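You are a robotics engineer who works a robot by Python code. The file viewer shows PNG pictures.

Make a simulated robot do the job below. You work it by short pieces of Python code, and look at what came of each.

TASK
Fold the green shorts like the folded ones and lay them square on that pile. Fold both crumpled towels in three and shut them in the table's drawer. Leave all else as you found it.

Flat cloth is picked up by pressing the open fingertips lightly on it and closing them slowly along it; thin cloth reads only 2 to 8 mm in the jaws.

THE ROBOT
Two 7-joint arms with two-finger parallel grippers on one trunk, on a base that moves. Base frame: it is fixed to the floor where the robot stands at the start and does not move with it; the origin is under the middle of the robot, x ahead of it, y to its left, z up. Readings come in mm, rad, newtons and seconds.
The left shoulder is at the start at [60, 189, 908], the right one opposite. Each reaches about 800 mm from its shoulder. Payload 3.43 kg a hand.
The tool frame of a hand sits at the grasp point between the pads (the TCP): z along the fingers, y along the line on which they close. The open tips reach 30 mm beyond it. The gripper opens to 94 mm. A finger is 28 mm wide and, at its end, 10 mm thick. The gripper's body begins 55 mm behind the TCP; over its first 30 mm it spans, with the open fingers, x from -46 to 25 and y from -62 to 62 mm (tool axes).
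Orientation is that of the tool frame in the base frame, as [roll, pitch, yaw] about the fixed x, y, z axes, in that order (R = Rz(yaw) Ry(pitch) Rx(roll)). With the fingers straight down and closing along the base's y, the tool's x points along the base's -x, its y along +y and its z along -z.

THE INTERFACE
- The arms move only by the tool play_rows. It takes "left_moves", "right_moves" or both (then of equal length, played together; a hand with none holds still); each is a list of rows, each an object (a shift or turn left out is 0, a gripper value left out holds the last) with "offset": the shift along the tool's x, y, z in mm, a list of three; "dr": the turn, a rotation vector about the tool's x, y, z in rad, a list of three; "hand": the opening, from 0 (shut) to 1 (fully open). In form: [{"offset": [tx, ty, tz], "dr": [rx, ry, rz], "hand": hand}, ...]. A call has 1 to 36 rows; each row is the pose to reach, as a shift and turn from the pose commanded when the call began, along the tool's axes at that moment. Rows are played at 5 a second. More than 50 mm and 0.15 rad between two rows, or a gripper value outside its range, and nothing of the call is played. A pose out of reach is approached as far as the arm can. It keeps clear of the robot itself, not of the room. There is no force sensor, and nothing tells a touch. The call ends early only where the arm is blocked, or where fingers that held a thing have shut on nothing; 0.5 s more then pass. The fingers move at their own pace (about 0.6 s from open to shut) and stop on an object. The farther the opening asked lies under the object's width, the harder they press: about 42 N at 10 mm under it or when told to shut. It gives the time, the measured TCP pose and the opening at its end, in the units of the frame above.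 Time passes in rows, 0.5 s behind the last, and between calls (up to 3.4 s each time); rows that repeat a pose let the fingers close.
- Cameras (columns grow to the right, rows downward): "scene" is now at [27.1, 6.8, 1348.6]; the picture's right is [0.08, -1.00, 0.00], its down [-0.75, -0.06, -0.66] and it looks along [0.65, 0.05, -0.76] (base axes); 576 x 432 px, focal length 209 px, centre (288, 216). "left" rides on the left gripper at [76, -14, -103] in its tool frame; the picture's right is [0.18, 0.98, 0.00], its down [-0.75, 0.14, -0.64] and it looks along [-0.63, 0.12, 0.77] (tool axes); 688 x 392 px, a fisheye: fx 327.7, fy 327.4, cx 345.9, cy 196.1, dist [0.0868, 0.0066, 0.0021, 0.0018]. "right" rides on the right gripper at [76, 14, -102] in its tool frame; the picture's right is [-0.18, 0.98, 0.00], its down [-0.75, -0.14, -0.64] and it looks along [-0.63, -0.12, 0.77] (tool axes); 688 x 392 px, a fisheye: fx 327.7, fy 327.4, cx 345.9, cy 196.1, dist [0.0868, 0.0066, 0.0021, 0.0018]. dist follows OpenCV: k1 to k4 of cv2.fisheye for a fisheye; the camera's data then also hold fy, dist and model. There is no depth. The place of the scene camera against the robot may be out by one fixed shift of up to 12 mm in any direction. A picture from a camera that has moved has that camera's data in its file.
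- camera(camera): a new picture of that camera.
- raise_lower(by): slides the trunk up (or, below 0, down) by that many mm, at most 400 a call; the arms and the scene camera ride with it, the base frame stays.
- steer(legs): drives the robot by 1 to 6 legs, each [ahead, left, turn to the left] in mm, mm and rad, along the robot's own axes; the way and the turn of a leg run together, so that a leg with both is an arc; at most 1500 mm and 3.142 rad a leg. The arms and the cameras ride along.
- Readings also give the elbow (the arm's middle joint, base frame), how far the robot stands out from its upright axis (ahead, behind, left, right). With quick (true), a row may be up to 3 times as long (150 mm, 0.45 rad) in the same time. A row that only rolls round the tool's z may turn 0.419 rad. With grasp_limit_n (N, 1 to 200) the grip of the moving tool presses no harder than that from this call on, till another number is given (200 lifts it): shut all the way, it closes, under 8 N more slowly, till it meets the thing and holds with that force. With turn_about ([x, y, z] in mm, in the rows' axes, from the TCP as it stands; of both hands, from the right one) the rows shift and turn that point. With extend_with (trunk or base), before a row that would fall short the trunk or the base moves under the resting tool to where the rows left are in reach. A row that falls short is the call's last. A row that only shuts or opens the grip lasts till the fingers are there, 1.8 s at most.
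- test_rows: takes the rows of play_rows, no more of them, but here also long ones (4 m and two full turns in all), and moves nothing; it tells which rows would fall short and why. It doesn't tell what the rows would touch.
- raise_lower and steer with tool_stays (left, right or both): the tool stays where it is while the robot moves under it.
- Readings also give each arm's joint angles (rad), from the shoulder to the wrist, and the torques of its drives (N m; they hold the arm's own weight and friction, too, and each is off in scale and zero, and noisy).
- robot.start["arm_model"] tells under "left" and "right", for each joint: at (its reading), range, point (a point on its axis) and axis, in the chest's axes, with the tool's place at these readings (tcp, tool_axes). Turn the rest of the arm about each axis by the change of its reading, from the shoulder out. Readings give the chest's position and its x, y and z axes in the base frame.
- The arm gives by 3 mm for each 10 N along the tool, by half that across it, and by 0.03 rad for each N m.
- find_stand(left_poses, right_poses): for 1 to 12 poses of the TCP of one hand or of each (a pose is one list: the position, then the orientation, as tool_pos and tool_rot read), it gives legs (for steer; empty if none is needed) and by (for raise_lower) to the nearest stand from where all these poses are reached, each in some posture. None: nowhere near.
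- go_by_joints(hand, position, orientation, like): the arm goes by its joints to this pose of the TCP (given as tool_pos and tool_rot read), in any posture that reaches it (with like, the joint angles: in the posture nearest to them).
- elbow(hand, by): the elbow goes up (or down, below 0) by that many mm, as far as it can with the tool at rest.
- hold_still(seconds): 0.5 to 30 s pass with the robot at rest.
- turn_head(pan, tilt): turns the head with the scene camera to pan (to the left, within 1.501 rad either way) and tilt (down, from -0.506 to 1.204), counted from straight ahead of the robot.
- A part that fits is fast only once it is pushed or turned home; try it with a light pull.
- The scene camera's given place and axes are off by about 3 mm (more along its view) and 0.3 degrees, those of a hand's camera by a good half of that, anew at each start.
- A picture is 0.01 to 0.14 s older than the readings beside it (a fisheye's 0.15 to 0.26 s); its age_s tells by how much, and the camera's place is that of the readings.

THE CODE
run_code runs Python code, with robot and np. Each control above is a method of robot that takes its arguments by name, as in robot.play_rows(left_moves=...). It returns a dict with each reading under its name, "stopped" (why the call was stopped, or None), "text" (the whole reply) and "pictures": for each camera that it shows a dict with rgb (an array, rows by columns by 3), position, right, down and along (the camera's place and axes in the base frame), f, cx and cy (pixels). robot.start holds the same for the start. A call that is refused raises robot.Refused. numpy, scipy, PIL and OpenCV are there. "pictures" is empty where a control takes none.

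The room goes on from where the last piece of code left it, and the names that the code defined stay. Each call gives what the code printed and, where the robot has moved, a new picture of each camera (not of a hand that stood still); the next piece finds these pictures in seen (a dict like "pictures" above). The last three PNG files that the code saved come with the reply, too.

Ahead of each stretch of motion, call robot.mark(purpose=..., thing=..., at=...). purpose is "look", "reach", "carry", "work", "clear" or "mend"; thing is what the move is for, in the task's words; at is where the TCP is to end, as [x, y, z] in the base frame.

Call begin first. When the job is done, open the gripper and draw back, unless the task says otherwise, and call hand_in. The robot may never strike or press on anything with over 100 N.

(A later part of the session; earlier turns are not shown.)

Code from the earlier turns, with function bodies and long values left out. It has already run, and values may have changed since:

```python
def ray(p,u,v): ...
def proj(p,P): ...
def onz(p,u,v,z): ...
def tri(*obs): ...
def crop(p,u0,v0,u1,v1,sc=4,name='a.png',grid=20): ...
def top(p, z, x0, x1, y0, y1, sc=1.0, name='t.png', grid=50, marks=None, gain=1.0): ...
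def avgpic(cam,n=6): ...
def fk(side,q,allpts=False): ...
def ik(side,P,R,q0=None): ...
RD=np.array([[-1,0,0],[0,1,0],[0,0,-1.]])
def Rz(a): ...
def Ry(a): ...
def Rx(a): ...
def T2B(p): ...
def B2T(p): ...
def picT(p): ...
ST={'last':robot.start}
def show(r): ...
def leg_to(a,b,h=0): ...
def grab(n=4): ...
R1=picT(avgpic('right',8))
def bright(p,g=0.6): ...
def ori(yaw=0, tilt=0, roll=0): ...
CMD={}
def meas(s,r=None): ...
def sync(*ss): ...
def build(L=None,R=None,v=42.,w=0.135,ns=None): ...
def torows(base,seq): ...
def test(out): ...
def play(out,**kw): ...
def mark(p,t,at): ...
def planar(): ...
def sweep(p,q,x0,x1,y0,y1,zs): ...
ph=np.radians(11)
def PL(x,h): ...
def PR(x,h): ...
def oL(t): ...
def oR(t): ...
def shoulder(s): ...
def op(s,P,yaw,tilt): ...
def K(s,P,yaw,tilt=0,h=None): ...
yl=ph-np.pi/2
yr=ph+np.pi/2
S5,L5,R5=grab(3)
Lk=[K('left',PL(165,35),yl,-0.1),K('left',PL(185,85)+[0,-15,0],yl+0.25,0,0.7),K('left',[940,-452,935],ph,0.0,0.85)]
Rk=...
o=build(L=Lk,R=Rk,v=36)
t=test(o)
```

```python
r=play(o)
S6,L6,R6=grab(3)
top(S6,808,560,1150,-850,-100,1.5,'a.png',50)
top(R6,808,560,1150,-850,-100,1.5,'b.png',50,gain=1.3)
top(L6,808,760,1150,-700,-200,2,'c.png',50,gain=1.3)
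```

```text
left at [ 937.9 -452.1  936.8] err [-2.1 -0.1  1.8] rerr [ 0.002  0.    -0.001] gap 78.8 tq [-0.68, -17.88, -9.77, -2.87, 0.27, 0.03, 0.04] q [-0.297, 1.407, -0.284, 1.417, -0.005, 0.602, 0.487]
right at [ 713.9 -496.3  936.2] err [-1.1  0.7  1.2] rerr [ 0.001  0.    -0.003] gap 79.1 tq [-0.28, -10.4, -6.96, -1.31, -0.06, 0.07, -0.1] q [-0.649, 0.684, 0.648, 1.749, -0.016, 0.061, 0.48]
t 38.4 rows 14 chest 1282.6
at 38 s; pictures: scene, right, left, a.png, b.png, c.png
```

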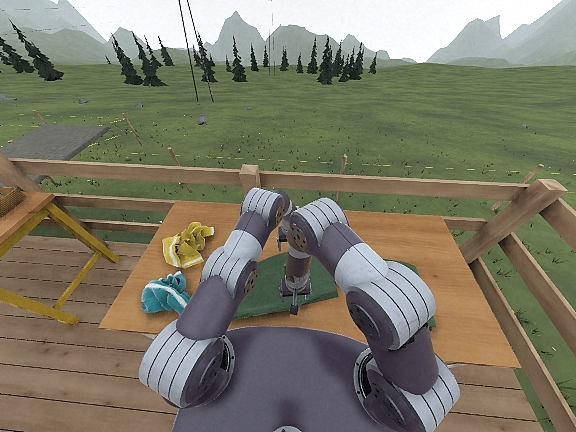

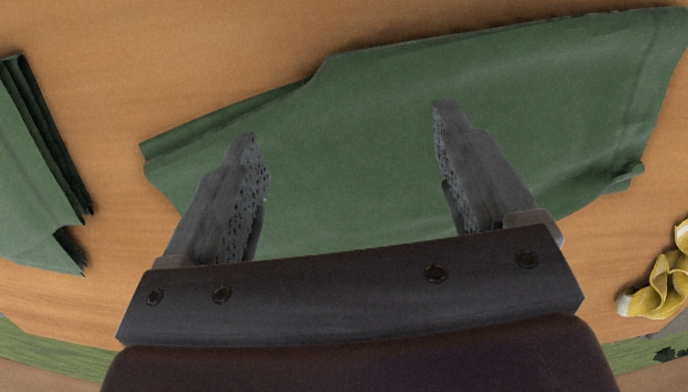

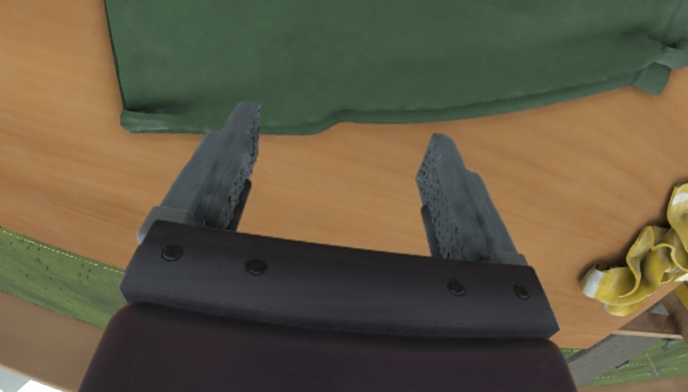

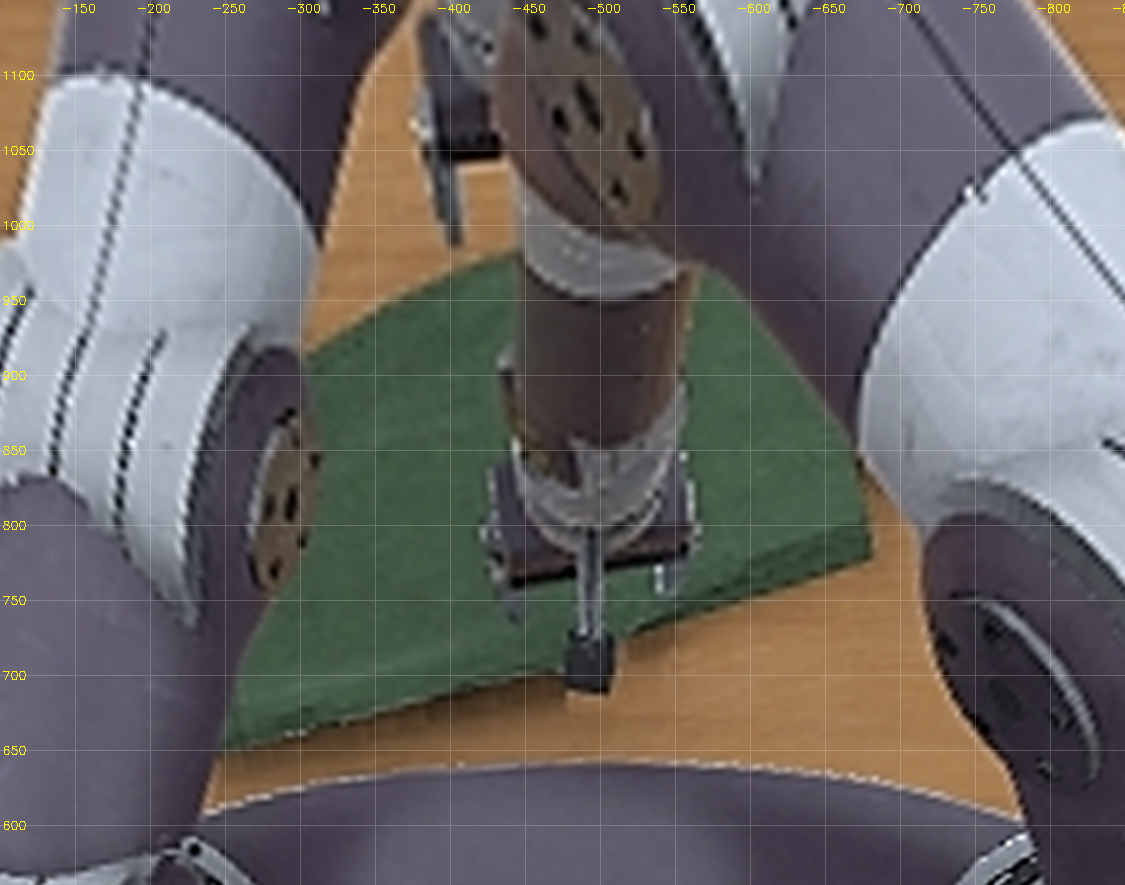

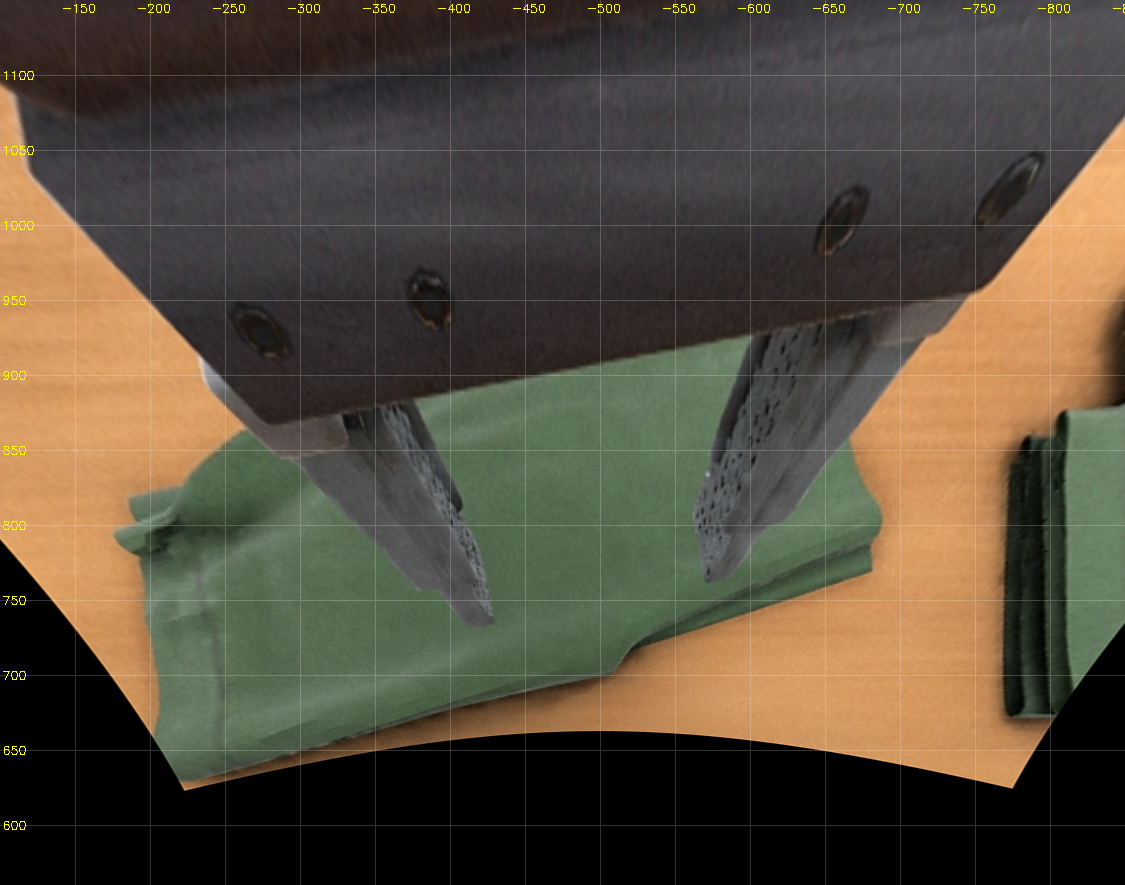

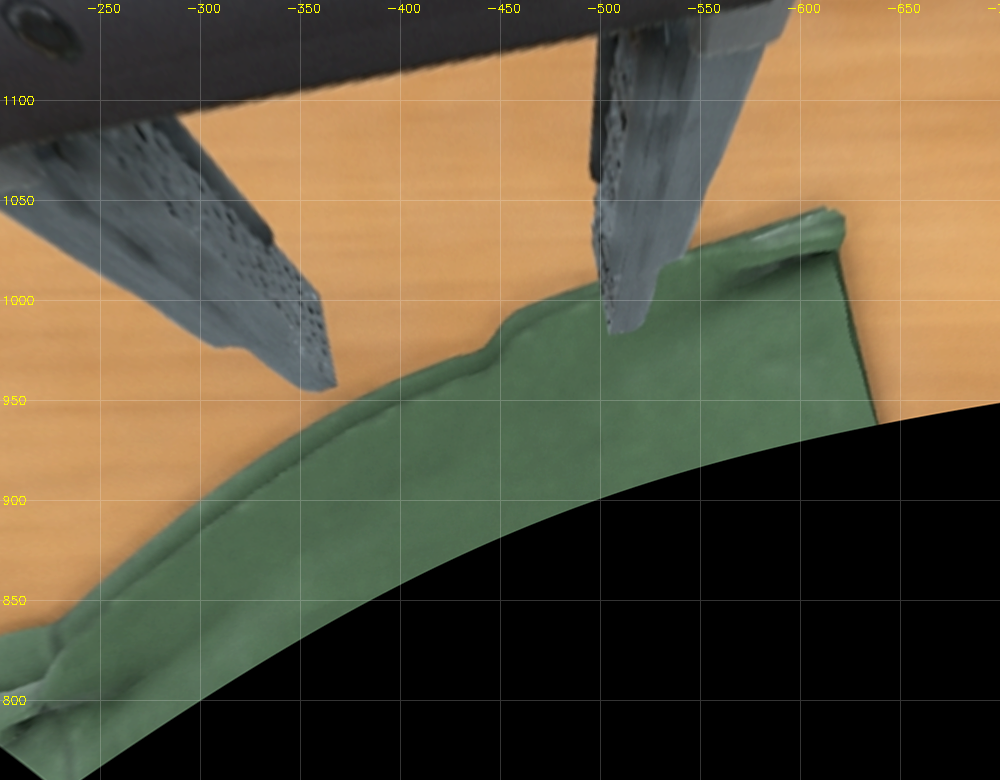

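```python
crop(bright(R6),560,120,688,240,7,'a.png');crop(bright(L6),570,0,688,120,7,'b.png');crop(bright(R6),0,30,240,300,4,'c.png')
print('pile',tri((R6,0,61),(R1,181,21)),tri((R6,23,54),(R1,197.5,15.5)))
def segd(p1,q1,p2,q2):
    t=np.linspace(0,1,12)[:,None]; A=p1+(q1-p1)*t; B=p2+(q2-p2)*t
    return np.linalg.norm(A[:,None]-B[None],axis=2).min()
def caps(s,P,R,base,q0=None):
    # base=(a,b,heading rel. table,chest z)
    Q=Rz(base[2]); c=np.array([base[0],base[1],base[3]])
    if q0 is None: q0=ST['last'][s+'_joint angles']
    q,e=ik(s,Q.T@(np.array(P)-c),Q.T@R,q0); p,r,pts=fk(s,q,True)
    cam=p+r@np.array([76,0,-103])
    C=[(pts[1],pts[2],62),(pts[2],pts[3],58),(pts[3],pts[4],52),(pts[4],pts[5],42),(pts[5],p-r[:,2]*110,42),(p-r[:,2]*80-r[:,1]*40,p-r[:,2]*80+r[:,1]*40,38),(cam,cam,28),(p-r[:,2]*60,p+r[:,2]*20,18)]
    return [(Q@a+c,Q@b+c,rr) for a,b,rr in C],e,q
def clear(PL_,RL_,PR_,RR_,base):
    A,e1,q1=caps('left',PL_,RL_,base);B,e2,q2=caps('right',PR_,RR_,base)
    return round(min(segd(a[0],a[1],b[0],b[1])-a[2]-b[2] for a in A for b in B)),round(e1,1),round(e2,1),q1[4:6].round(2),q2[4:6].round(2)
print('now',clear(*meas('left'),*meas('right'),(400,-495,0,1282)))
print('pinch',clear([945,-452,840],Rz(ph)@RD,[715,-497,840],Rz(ph)@RD,(400,-495,0,1282)))
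print('lift',clear([945,-452,1140],Rz(ph)@ori(0,.1),[715,-497,1140],Rz(ph)@RD,(400,-495,0,1282)))
for c,hd in((-770,-ph),(-740,-ph),(-800,0),(-770,0)):
    B=(405,c,hd,1282)
    print(c,hd,'start',clear([935,-780,1120],ori(0,.1),[700,-780,1120],RD,B),'end',[clear([935,-1015,880],ori(0,t,-t*.8),[700,-1015,880],RD,B)[:3] for t in(0,.1,.2,.3)])
```

```text
pile (array([ 671.3, -793.3,  816.3]), [1.4, 1.4]) (array([ 672.5, -779.9,  800.6]), [1.8, 1.8])
now (8, np.float64(0.0), np.float64(0.0), array([-0.  ,  0.62]), array([0.02, 0.07]))
pinch (-4, np.float64(0.0), np.float64(0.0), array([0.  , 0.64]), array([-0.02, -0.03]))
lift (53, np.float64(0.0), np.float64(0.0), array([-0.06,  0.84]), array([0.  , 0.57]))
-770 -0.19198621771937624 start (39, np.float64(0.0), np.float64(0.0), array([-0.06,  0.68]), array([0.  , 0.53])) end [(68, np.float64(31.2), np.float64(0.0)), (69, np.float64(13.3), np.float64(0.0)), (65, np.float64(0.0), np.float64(0.0)), (63, np.float64(0.0), np.float64(0.0))]
-740 -0.19198621771937624 start (49, np.float64(0.0), np.float64(0.0), array([-0.07,  0.72]), array([0. , 0.5])) end [(61, np.float64(45.4), np.float64(0.0)), (63, np.float64(28.4), np.float64(0.0)), (66, np.float64(12.0), np.float64(0.0)), (67, np.float64(0.0), np.float64(0.0))]
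-800 0 start (27, np.float64(0.0), np.float64(0.0), array([-0.05,  0.76]), array([0. , 0.5])) end [(59, np.float64(41.6), np.float64(0.0)), (59, np.float64(24.3), np.float64(0.0)), (60, np.float64(7.7), np.float64(0.0)), (56, np.float64(0.0), np.float64(0.0))]
-770 0 start (35, np.float64(0.0), np.float64(0.0), array([-0.06,  0.8 ]), array([0.  , 0.47])) end [(53, np.float64(55.4), np.float64(0.0)), (55, np.float64(38.6), np.float64(0.0)), (58, np.float64(22.3), np.float64(0.0)), (62, np.float64(6.9), np.float64(0.0))]
at 38 s; pictures: a.png, b.png, c.png
```

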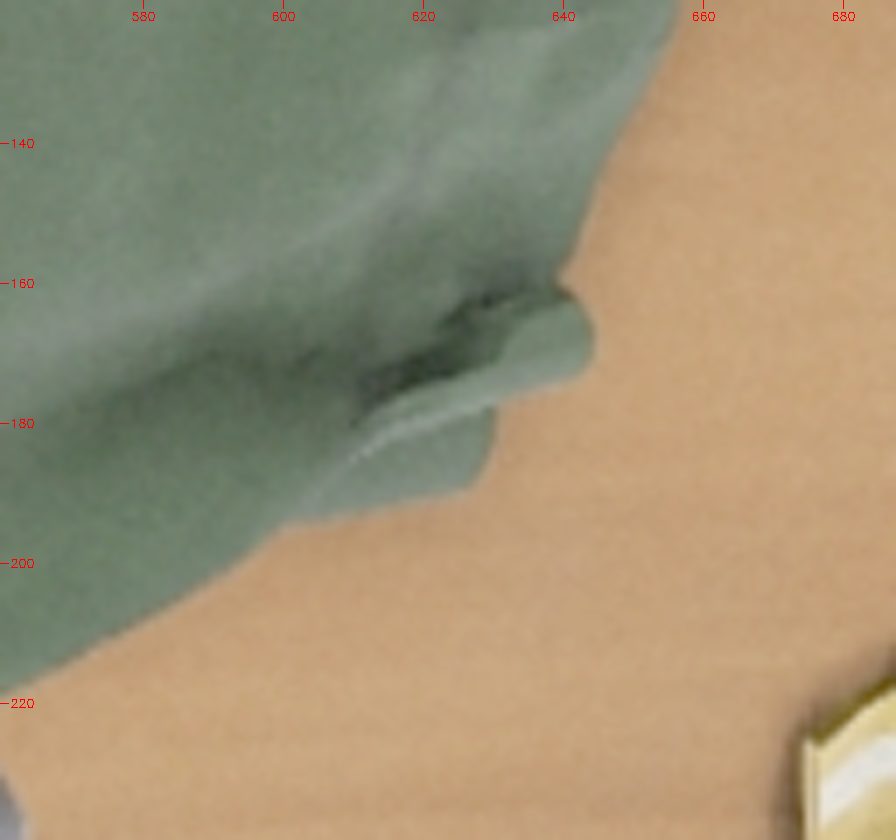

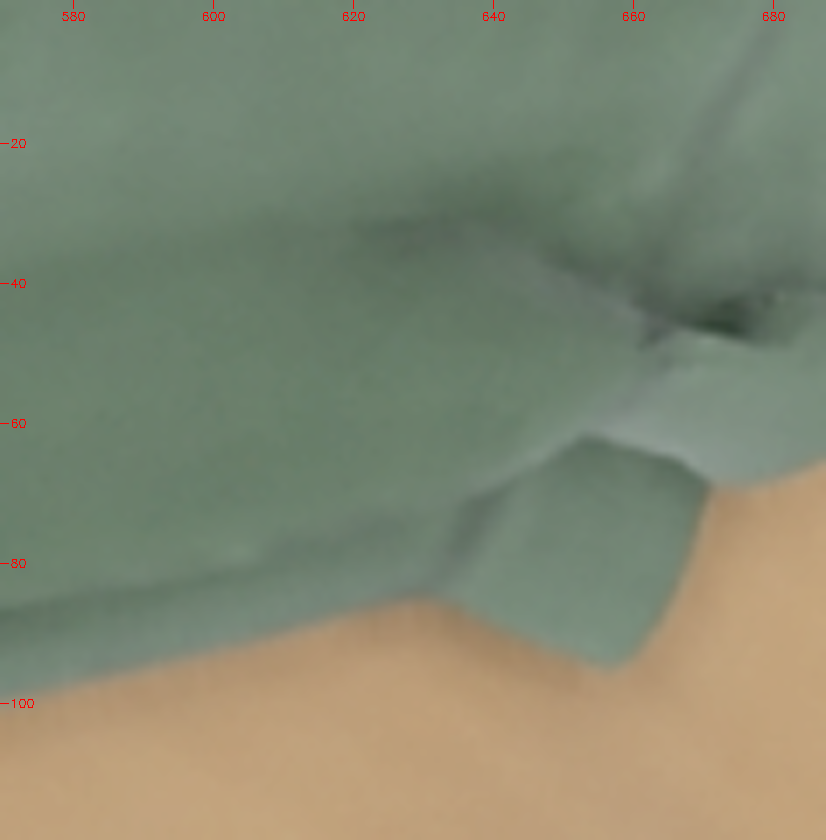

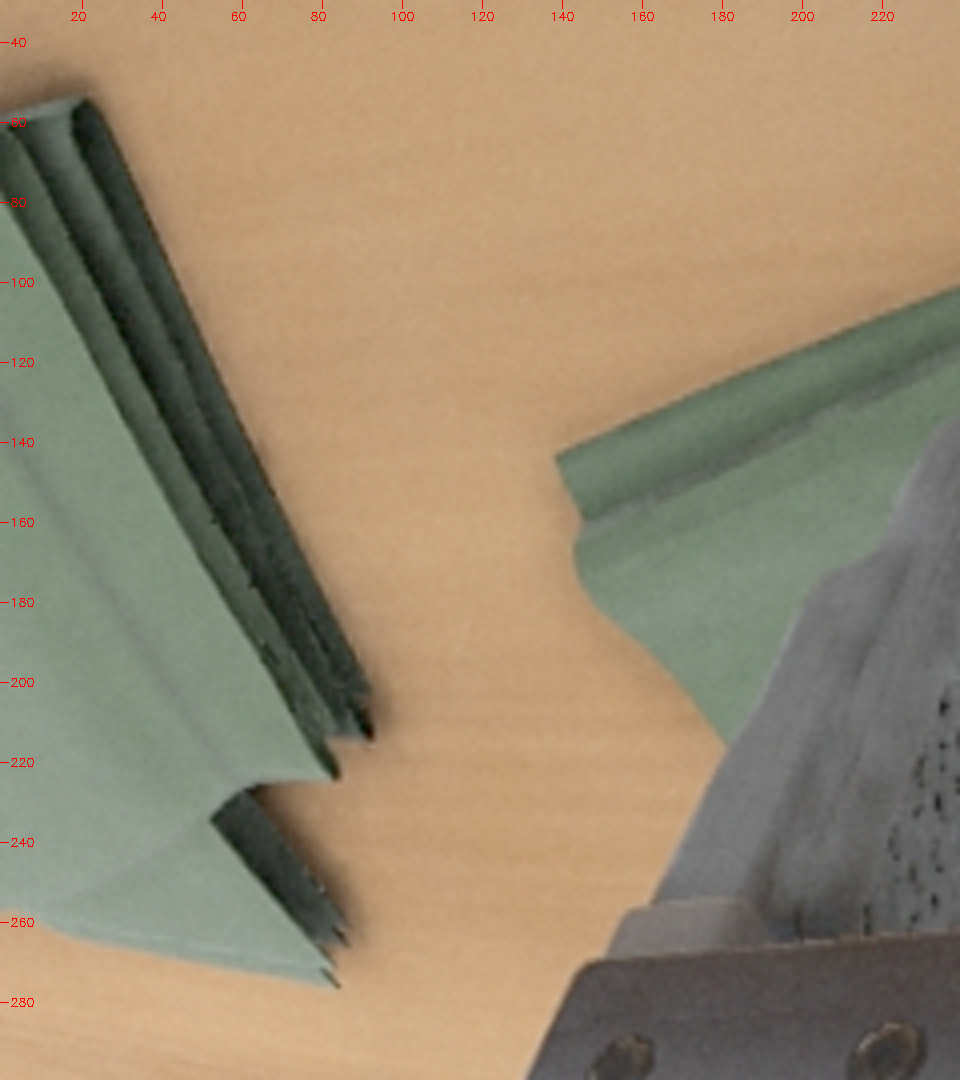

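```python
p2=np.radians(12); B0=(400,-495,0,1282)
for t in(0.2,0.35,0.5,0.65):
    print(t,clear([942,-443,836],Rz(p2)@RD,[725,-482,836],Rz(p2)@ori(0,t),B0),clear([942,-443,900],Rz(p2)@RD,[715,-485,900],Rz(p2)@ori(0,t),B0),clear([942,-443,1130],Rz(p2)@ori(0,.1),[725,-482,1130],Rz(p2)@ori(0,t),B0))
o=build(L=[([942,-443,870],Rz(p2)@RD),([942,-443,834],)],R=[([722,-483,870],Rz(p2)@ori(0,0.45)),([725,-482,835],)],v=25,w=0.1);test(o)
```

```text
0.2 (-7, np.float64(0.0), np.float64(0.0), array([0.  , 0.61]), array([ 0.33, -0.3 ])) (-2, np.float64(0.0), np.float64(0.0), array([0. , 0.6]), array([ 0.35, -0.28])) (52, np.float64(0.0), np.float64(0.0), array([-0.07,  0.8 ]), array([-0.28,  0.34]))
0.35 (-4, np.float64(0.0), np.float64(0.0), array([0.  , 0.61]), array([ 0.37, -0.51])) (1, np.float64(0.0), np.float64(0.0), array([0. , 0.6]), array([ 0.4, -0.5])) (62, np.float64(0.0), np.float64(0.0), array([-0.07,  0.8 ]), array([-0.63,  0.31]))
0.5 (-2, np.float64(0.0), np.float64(0.0), array([0.  , 0.61]), array([ 0.43, -0.72])) (3, np.float64(0.0), np.float64(0.0), array([0. , 0.6]), array([ 0.45, -0.71])) (69, np.float64(0.0), np.float64(0.0), array([-0.07,  0.8 ]), array([-1.26,  0.29]))
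0.65 (-5, np.float64(0.0), np.float64(0.0), array([0.  , 0.61]), array([ 0.5 , -0.91])) (1, np.float64(0.0), np.float64(0.0), array([0. , 0.6]), array([ 0.52, -0.91])) (67, np.float64(0.0), np.float64(0.0), array([-0.07,  0.8 ]), array([ 0.85, -0.53]))
rows 7 every row is in reach
at 38 s; pictures: scene
```

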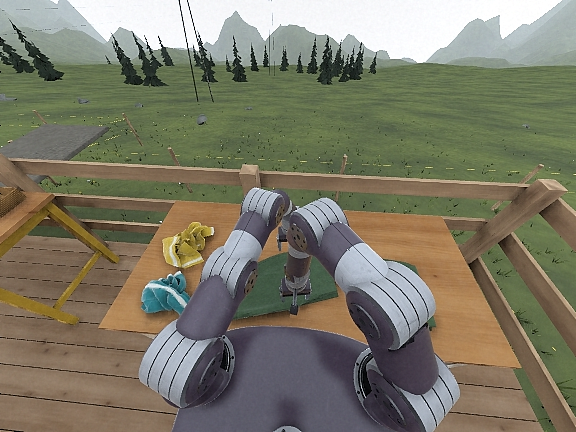

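```python
for cz in(1282,1210,1150,1100):
    B0=(400,-495,0,cz)
    print(cz,[clear([942,-443,836],Rz(p2)@RD,[728,-482,836],Rz(p2)@ori(0,t),B0)[:3] for t in(0,0.3)])
print(ST['last']['left_elbow'],ST['last']['right_elbow'],np.linalg.norm(np.array(ST['last']['left_elbow'])-ST['last']['right_elbow']))
crop(S6,200,170,400,330,6,'a.png')
```

```text
1282 [(-8, np.float64(0.0), np.float64(0.0)), (-4, np.float64(0.0), np.float64(0.0))]
1210 [(0, np.float64(0.0), np.float64(0.0)), (0, np.float64(0.0), np.float64(0.0))]
1150 [(12, np.float64(0.0), np.float64(0.0)), (9, np.float64(0.0), np.float64(0.0))]
1100 [(26, np.float64(0.0), np.float64(0.0)), (23, np.float64(0.0), np.float64(0.0))]
[816.9, -269.1, 1347.0] [749.1, -408.9, 1410.1] 167.6976147713496
at 38 s; pictures: a.png
```

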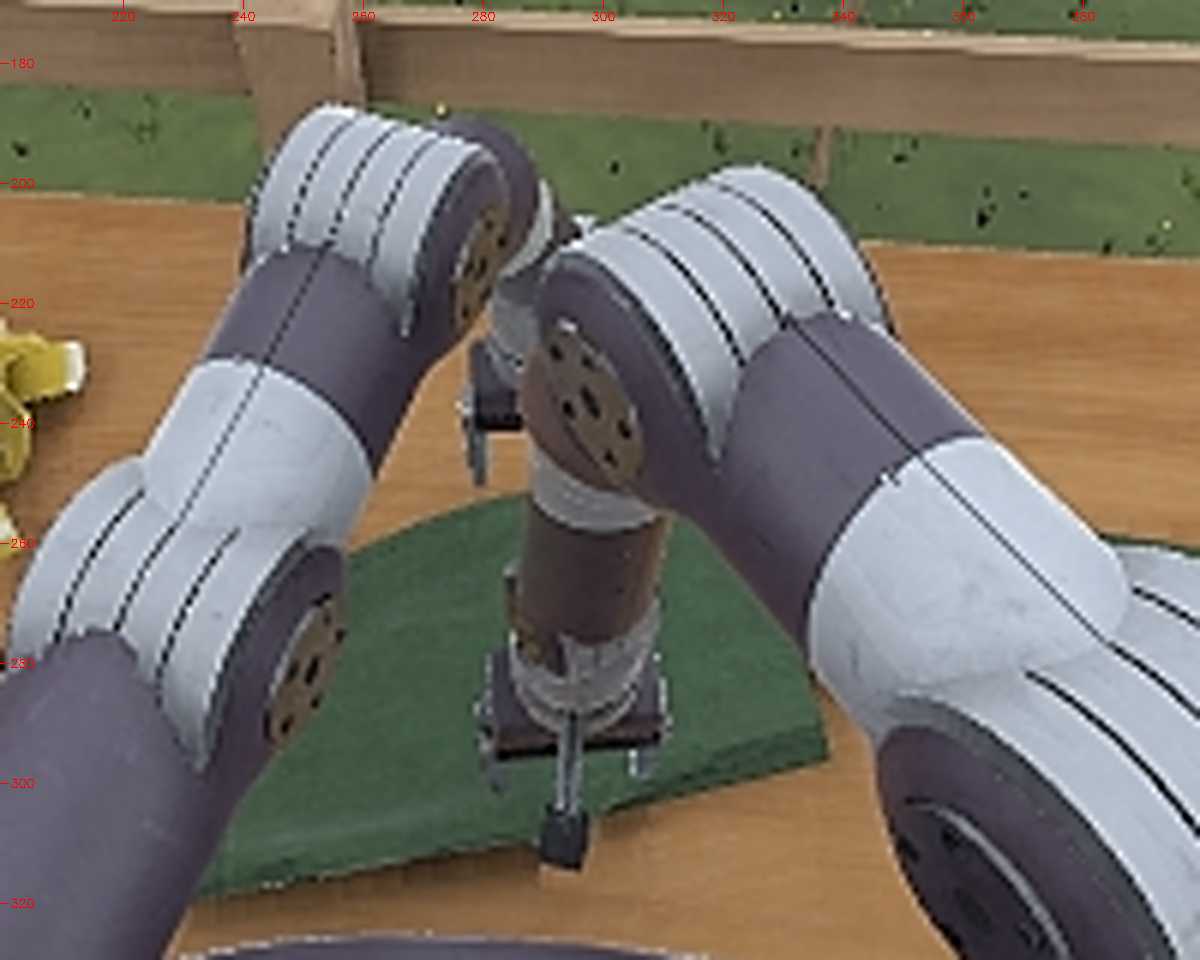

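```python
o=build(L=[([943,-443,860],Rz(p2)@RD),([943,-443,834],)],R=[([730,-481,860],Rz(p2)@RD),([730,-481,834],)],v=28,ns=[3,3])
t=test(o)
if 'every row' in t['text']: r=play(o)
```

```text
rows 6 every row is in reach
left at [ 941.7 -443.1  835.5] err [-1.3 -0.1  1.5] rerr [ 0.004 -0.002 -0.005] gap 78.8 tq [-0.83, -18.06, -9.32, -2.81, 0.29, 0.19, 0.04] q [-0.279, 1.691, -0.244, 1.112, -0.01, 0.578, 0.487]
right at [ 728.6 -480.7  835.7] err [-1.4  0.3  1.7] rerr [-0.001 -0.002 -0.003] gap 79.1 tq [0.14, -10.88, -6.13, -0.57, -0.05, 0.08, -0.08] q [-0.66, 1.04, 0.646, 1.421, -0.089, 0.033, 0.548]
t 40.6 rows 6 chest 1282.6
at 41 s; pictures: scene, right, left
```

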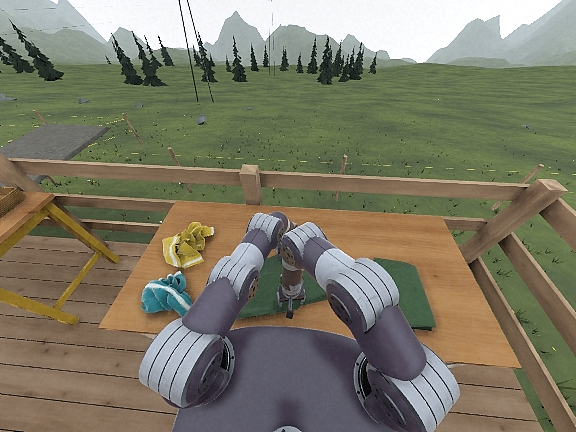

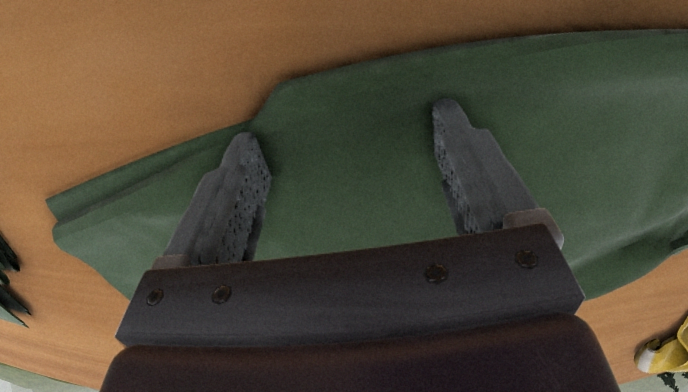

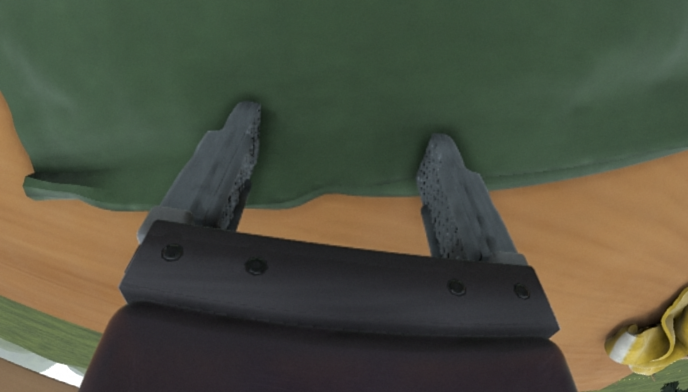

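```python
o=build(L=[([943,-443,829.5],)],R=[([730,-481,830],)],ns=[1]); r=play(o)
eL=meas('left')[0][2]-CMD['left'][0][2]; eR=meas('right')[0][2]-CMD['right'][0][2]
if min(eL,eR)>3.2:
    o=build(L=[([943,-443,830.5],None,0.0),(None,None,0.0)],R=[([730,-481,831],None,0.0),(None,None,0.0)],ns=[9,1]); r=play(o)
```

```text
left at [ 941.5 -443.3  833. ] err [-1.5 -0.3  3.5] rerr [ 0.003 -0.005 -0.003] gap 78.8 tq [-1.08, -15.67, -8.19, -1.57, 0.36, 0.32, -0.02] q [-0.278, 1.705, -0.244, 1.094, -0.007, 0.581, 0.485]
right at [ 728.6 -480.7  834.2] err [-1.4  0.3  4.2] rerr [ 0.    -0.003 -0.001] gap 79.1 tq [0.48, -9.52, -4.95, -0.71, -0.01, -0.12, -0.07] q [-0.658, 1.049, 0.642, 1.412, -0.089, 0.033, 0.545]
t 41.3 rows 1 chest 1282.8
left at [ 941.2 -443.   833.3] err [-1.8 -0.   2.8] rerr [-0.004 -0.001 -0.001] gap 3.8 tq [-0.3, -17.2, -8.6, -2.47, 0.11, -0.03, 0.06] q [-0.276, 1.702, -0.243, 1.098, 0.003, 0.585, 0.475]
right at [ 730.2 -480.5  834.9] err [0.2 0.5 3.9] rerr [ 0.006 -0.006 -0.003] gap 10.1 tq [0.31, -8.77, -4.79, -0.43, -0.13, 0.3, -0.05] q [-0.654, 1.052, 0.63, 1.426, 0.028, 0.024, 0.426]
t 50.4 rows 10 chest 1282.6
at 50 s; pictures: scene, right, left
```

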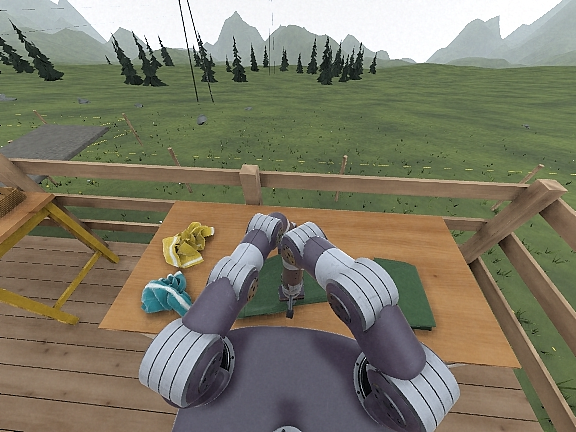

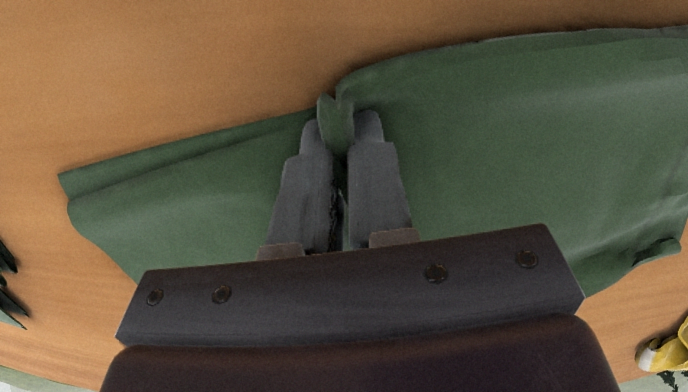

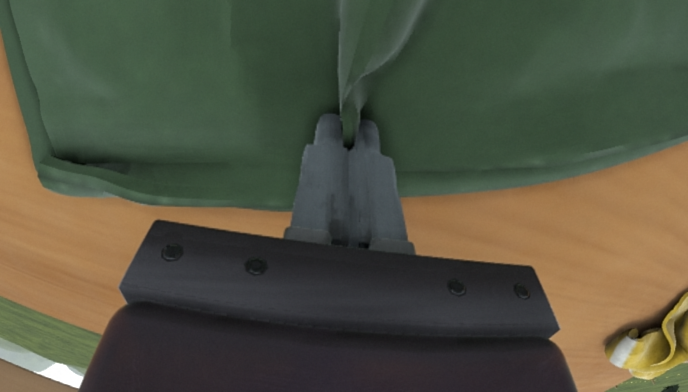

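```python
S7,L7,R7=grab(1)
L7=picT(avgpic('left',5))
crop(bright(L7),0,0,688,260,2,'a.png'); top(bright(L7),806,820,1100,-680,-250,3,'b.png',50)
```

```text
at 50 s; pictures: a.png, b.png
```

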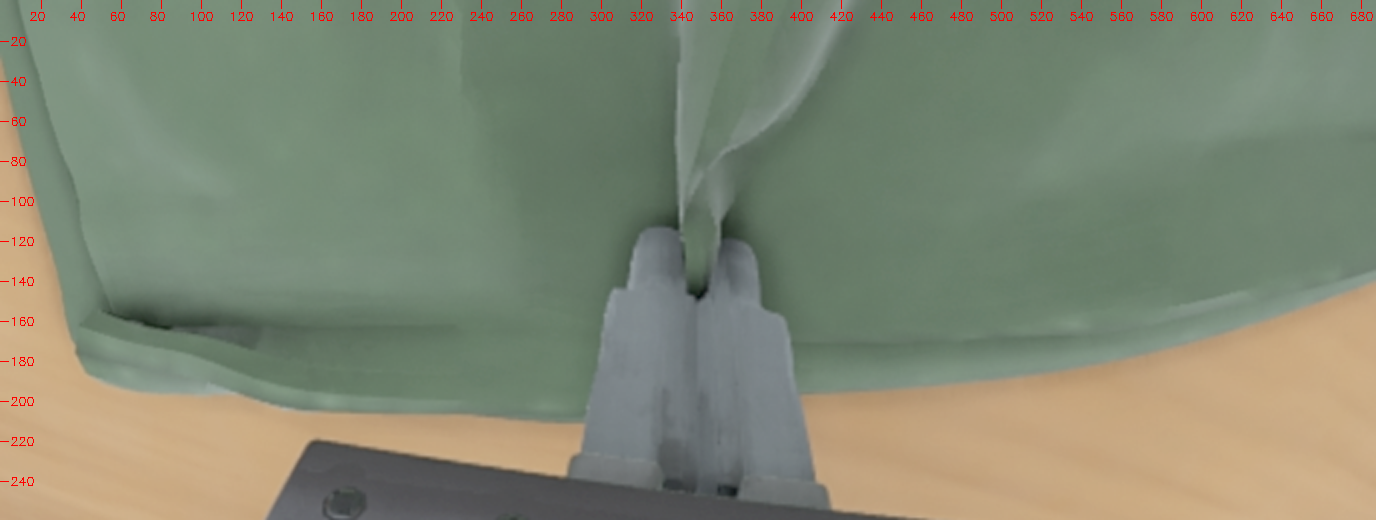

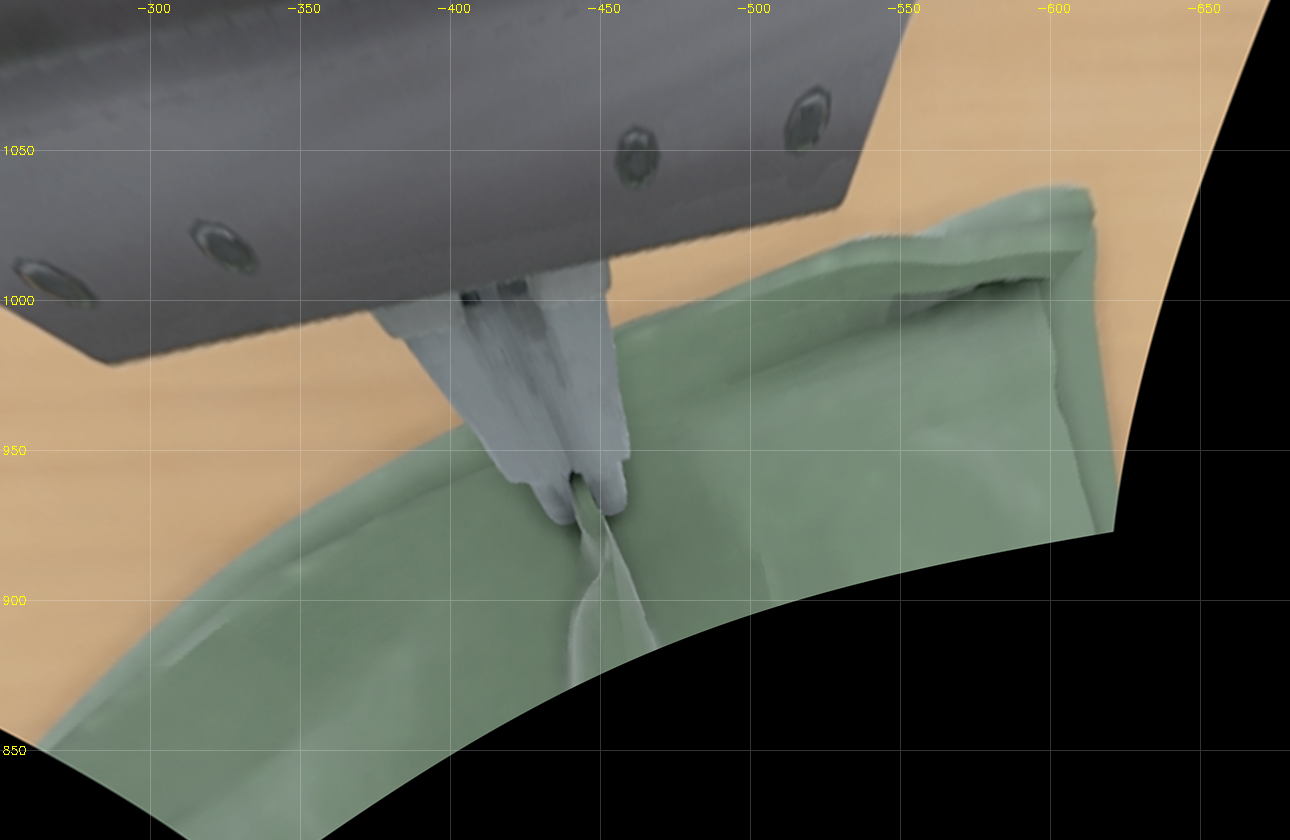

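```python
mark('mend','green shorts',[943,-443,833])
o=build(L=[([943,-443,831],None,0.88),([943,-443,826.5],None,0.88)],ns=[3,2]); r=play(o)
o=build(L=[([943,-443,826.5],None,0.0),(None,None,0.0)],ns=[7,1]); r=play(o)
L7=picT(avgpic('left',3))
crop(bright(L7),0,0,688,260,2,'a.png'); top(bright(L7),806,820,1100,-680,-250,3,'b.png',50)
```

```text
left at [ 941.3 -442.5  832.6] err [-1.7  0.5  6.1] rerr [-0.001 -0.    -0.002] gap 82.2 tq [-0.72, -13.96, -7.24, -2.16, 0.32, -0.3, 0.04] q [-0.276, 1.71, -0.244, 1.082, -0.002, 0.593, 0.48]
t 57.2 rows 5 chest 1282.9
left at [ 941.9 -443.3  832.4] err [-1.1 -0.3  5.9] rerr [-0.002 -0.006 -0.001] gap 8.8 tq [-0.35, -13.87, -7.08, -1.67, 0.14, -0.3, 0.03] q [-0.276, 1.705, -0.241, 1.087, 0.0, 0.581, 0.478]
t 65.2 rows 8 chest 1282.8
at 65 s; pictures: scene, left, a.png, b.png
```

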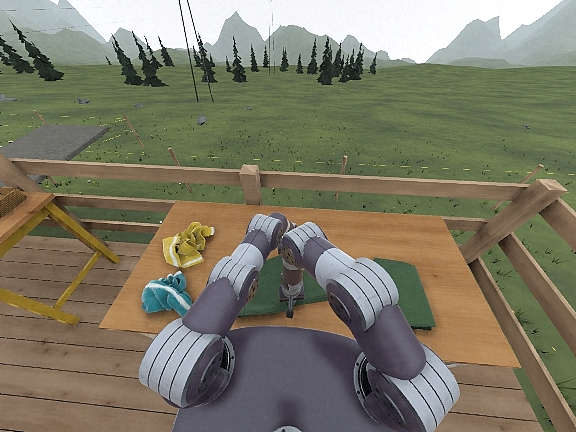

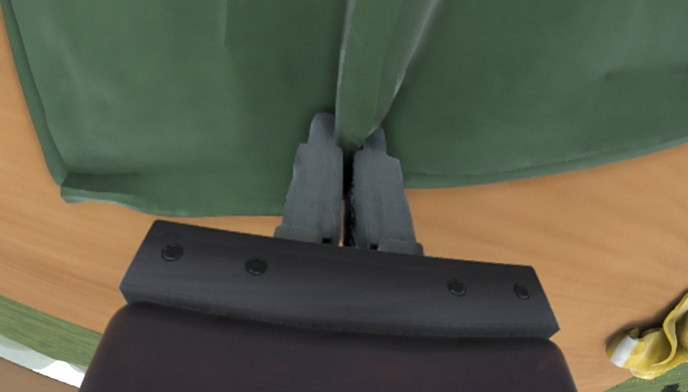

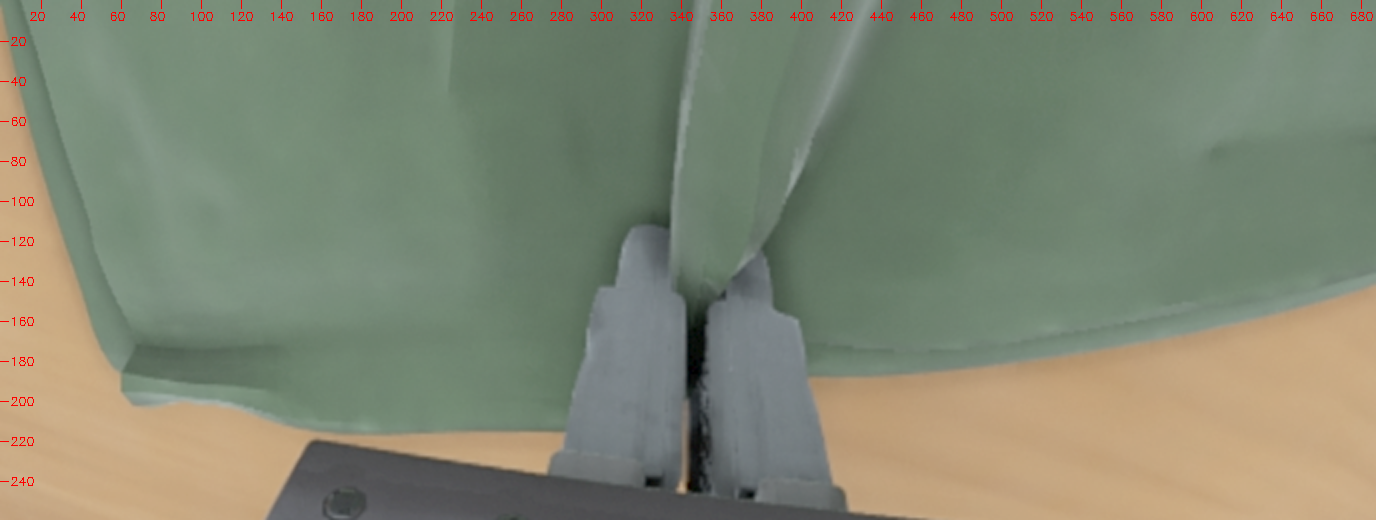

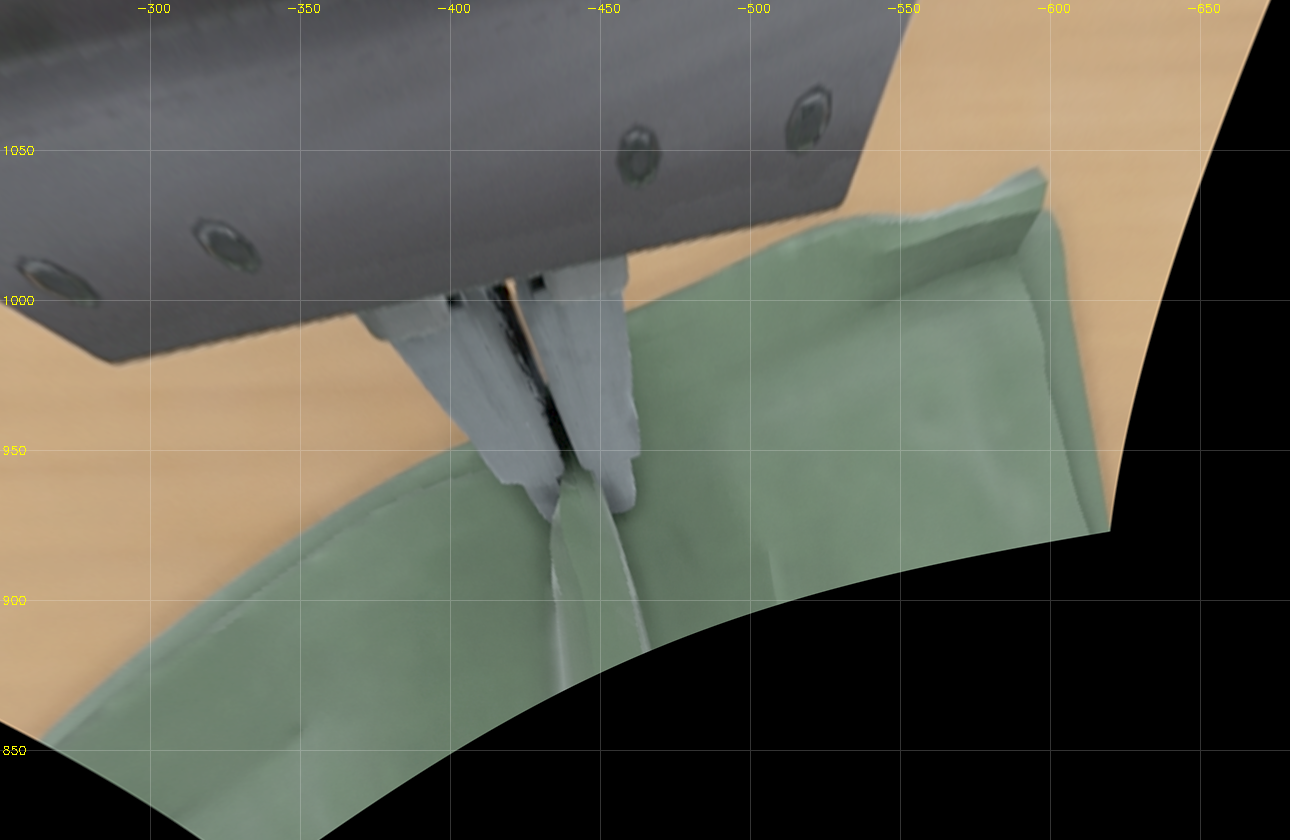

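```python
mark('carry','green shorts',[935,-1015,865])
o=build(L=[([943,-443,925],)],R=[([730,-481,925],)],v=22); r=play(o)
S7,L7,R7=grab(2)
crop(bright(L7),0,0,688,392,2,'a.png');crop(bright(R7),0,0,688,392,2,'b.png')
```

```text
left at [ 940.8 -443.3  926.7] err [-2.2 -0.3  1.7] rerr [-0.001 -0.005 -0.003] gap 8.4 tq [-0.38, -18.64, -10.15, -3.72, 0.23, -0.11, 0.02] q [-0.278, 1.398, -0.22, 1.375, -0.002, 0.581, 0.482]
right at [ 729.2 -480.9  926.6] err [-0.8  0.1  1.6] rerr [ 0.002 -0.002 -0.003] gap 9.8 tq [-0.33, -11.14, -6.88, -0.98, -0.07, 0.27, -0.07] q [-0.656, 0.744, 0.625, 1.66, 0.0, 0.108, 0.456]
t 66.8 rows 5 chest 1282.6
at 67 s; pictures: scene, right, left, a.png, b.png
```

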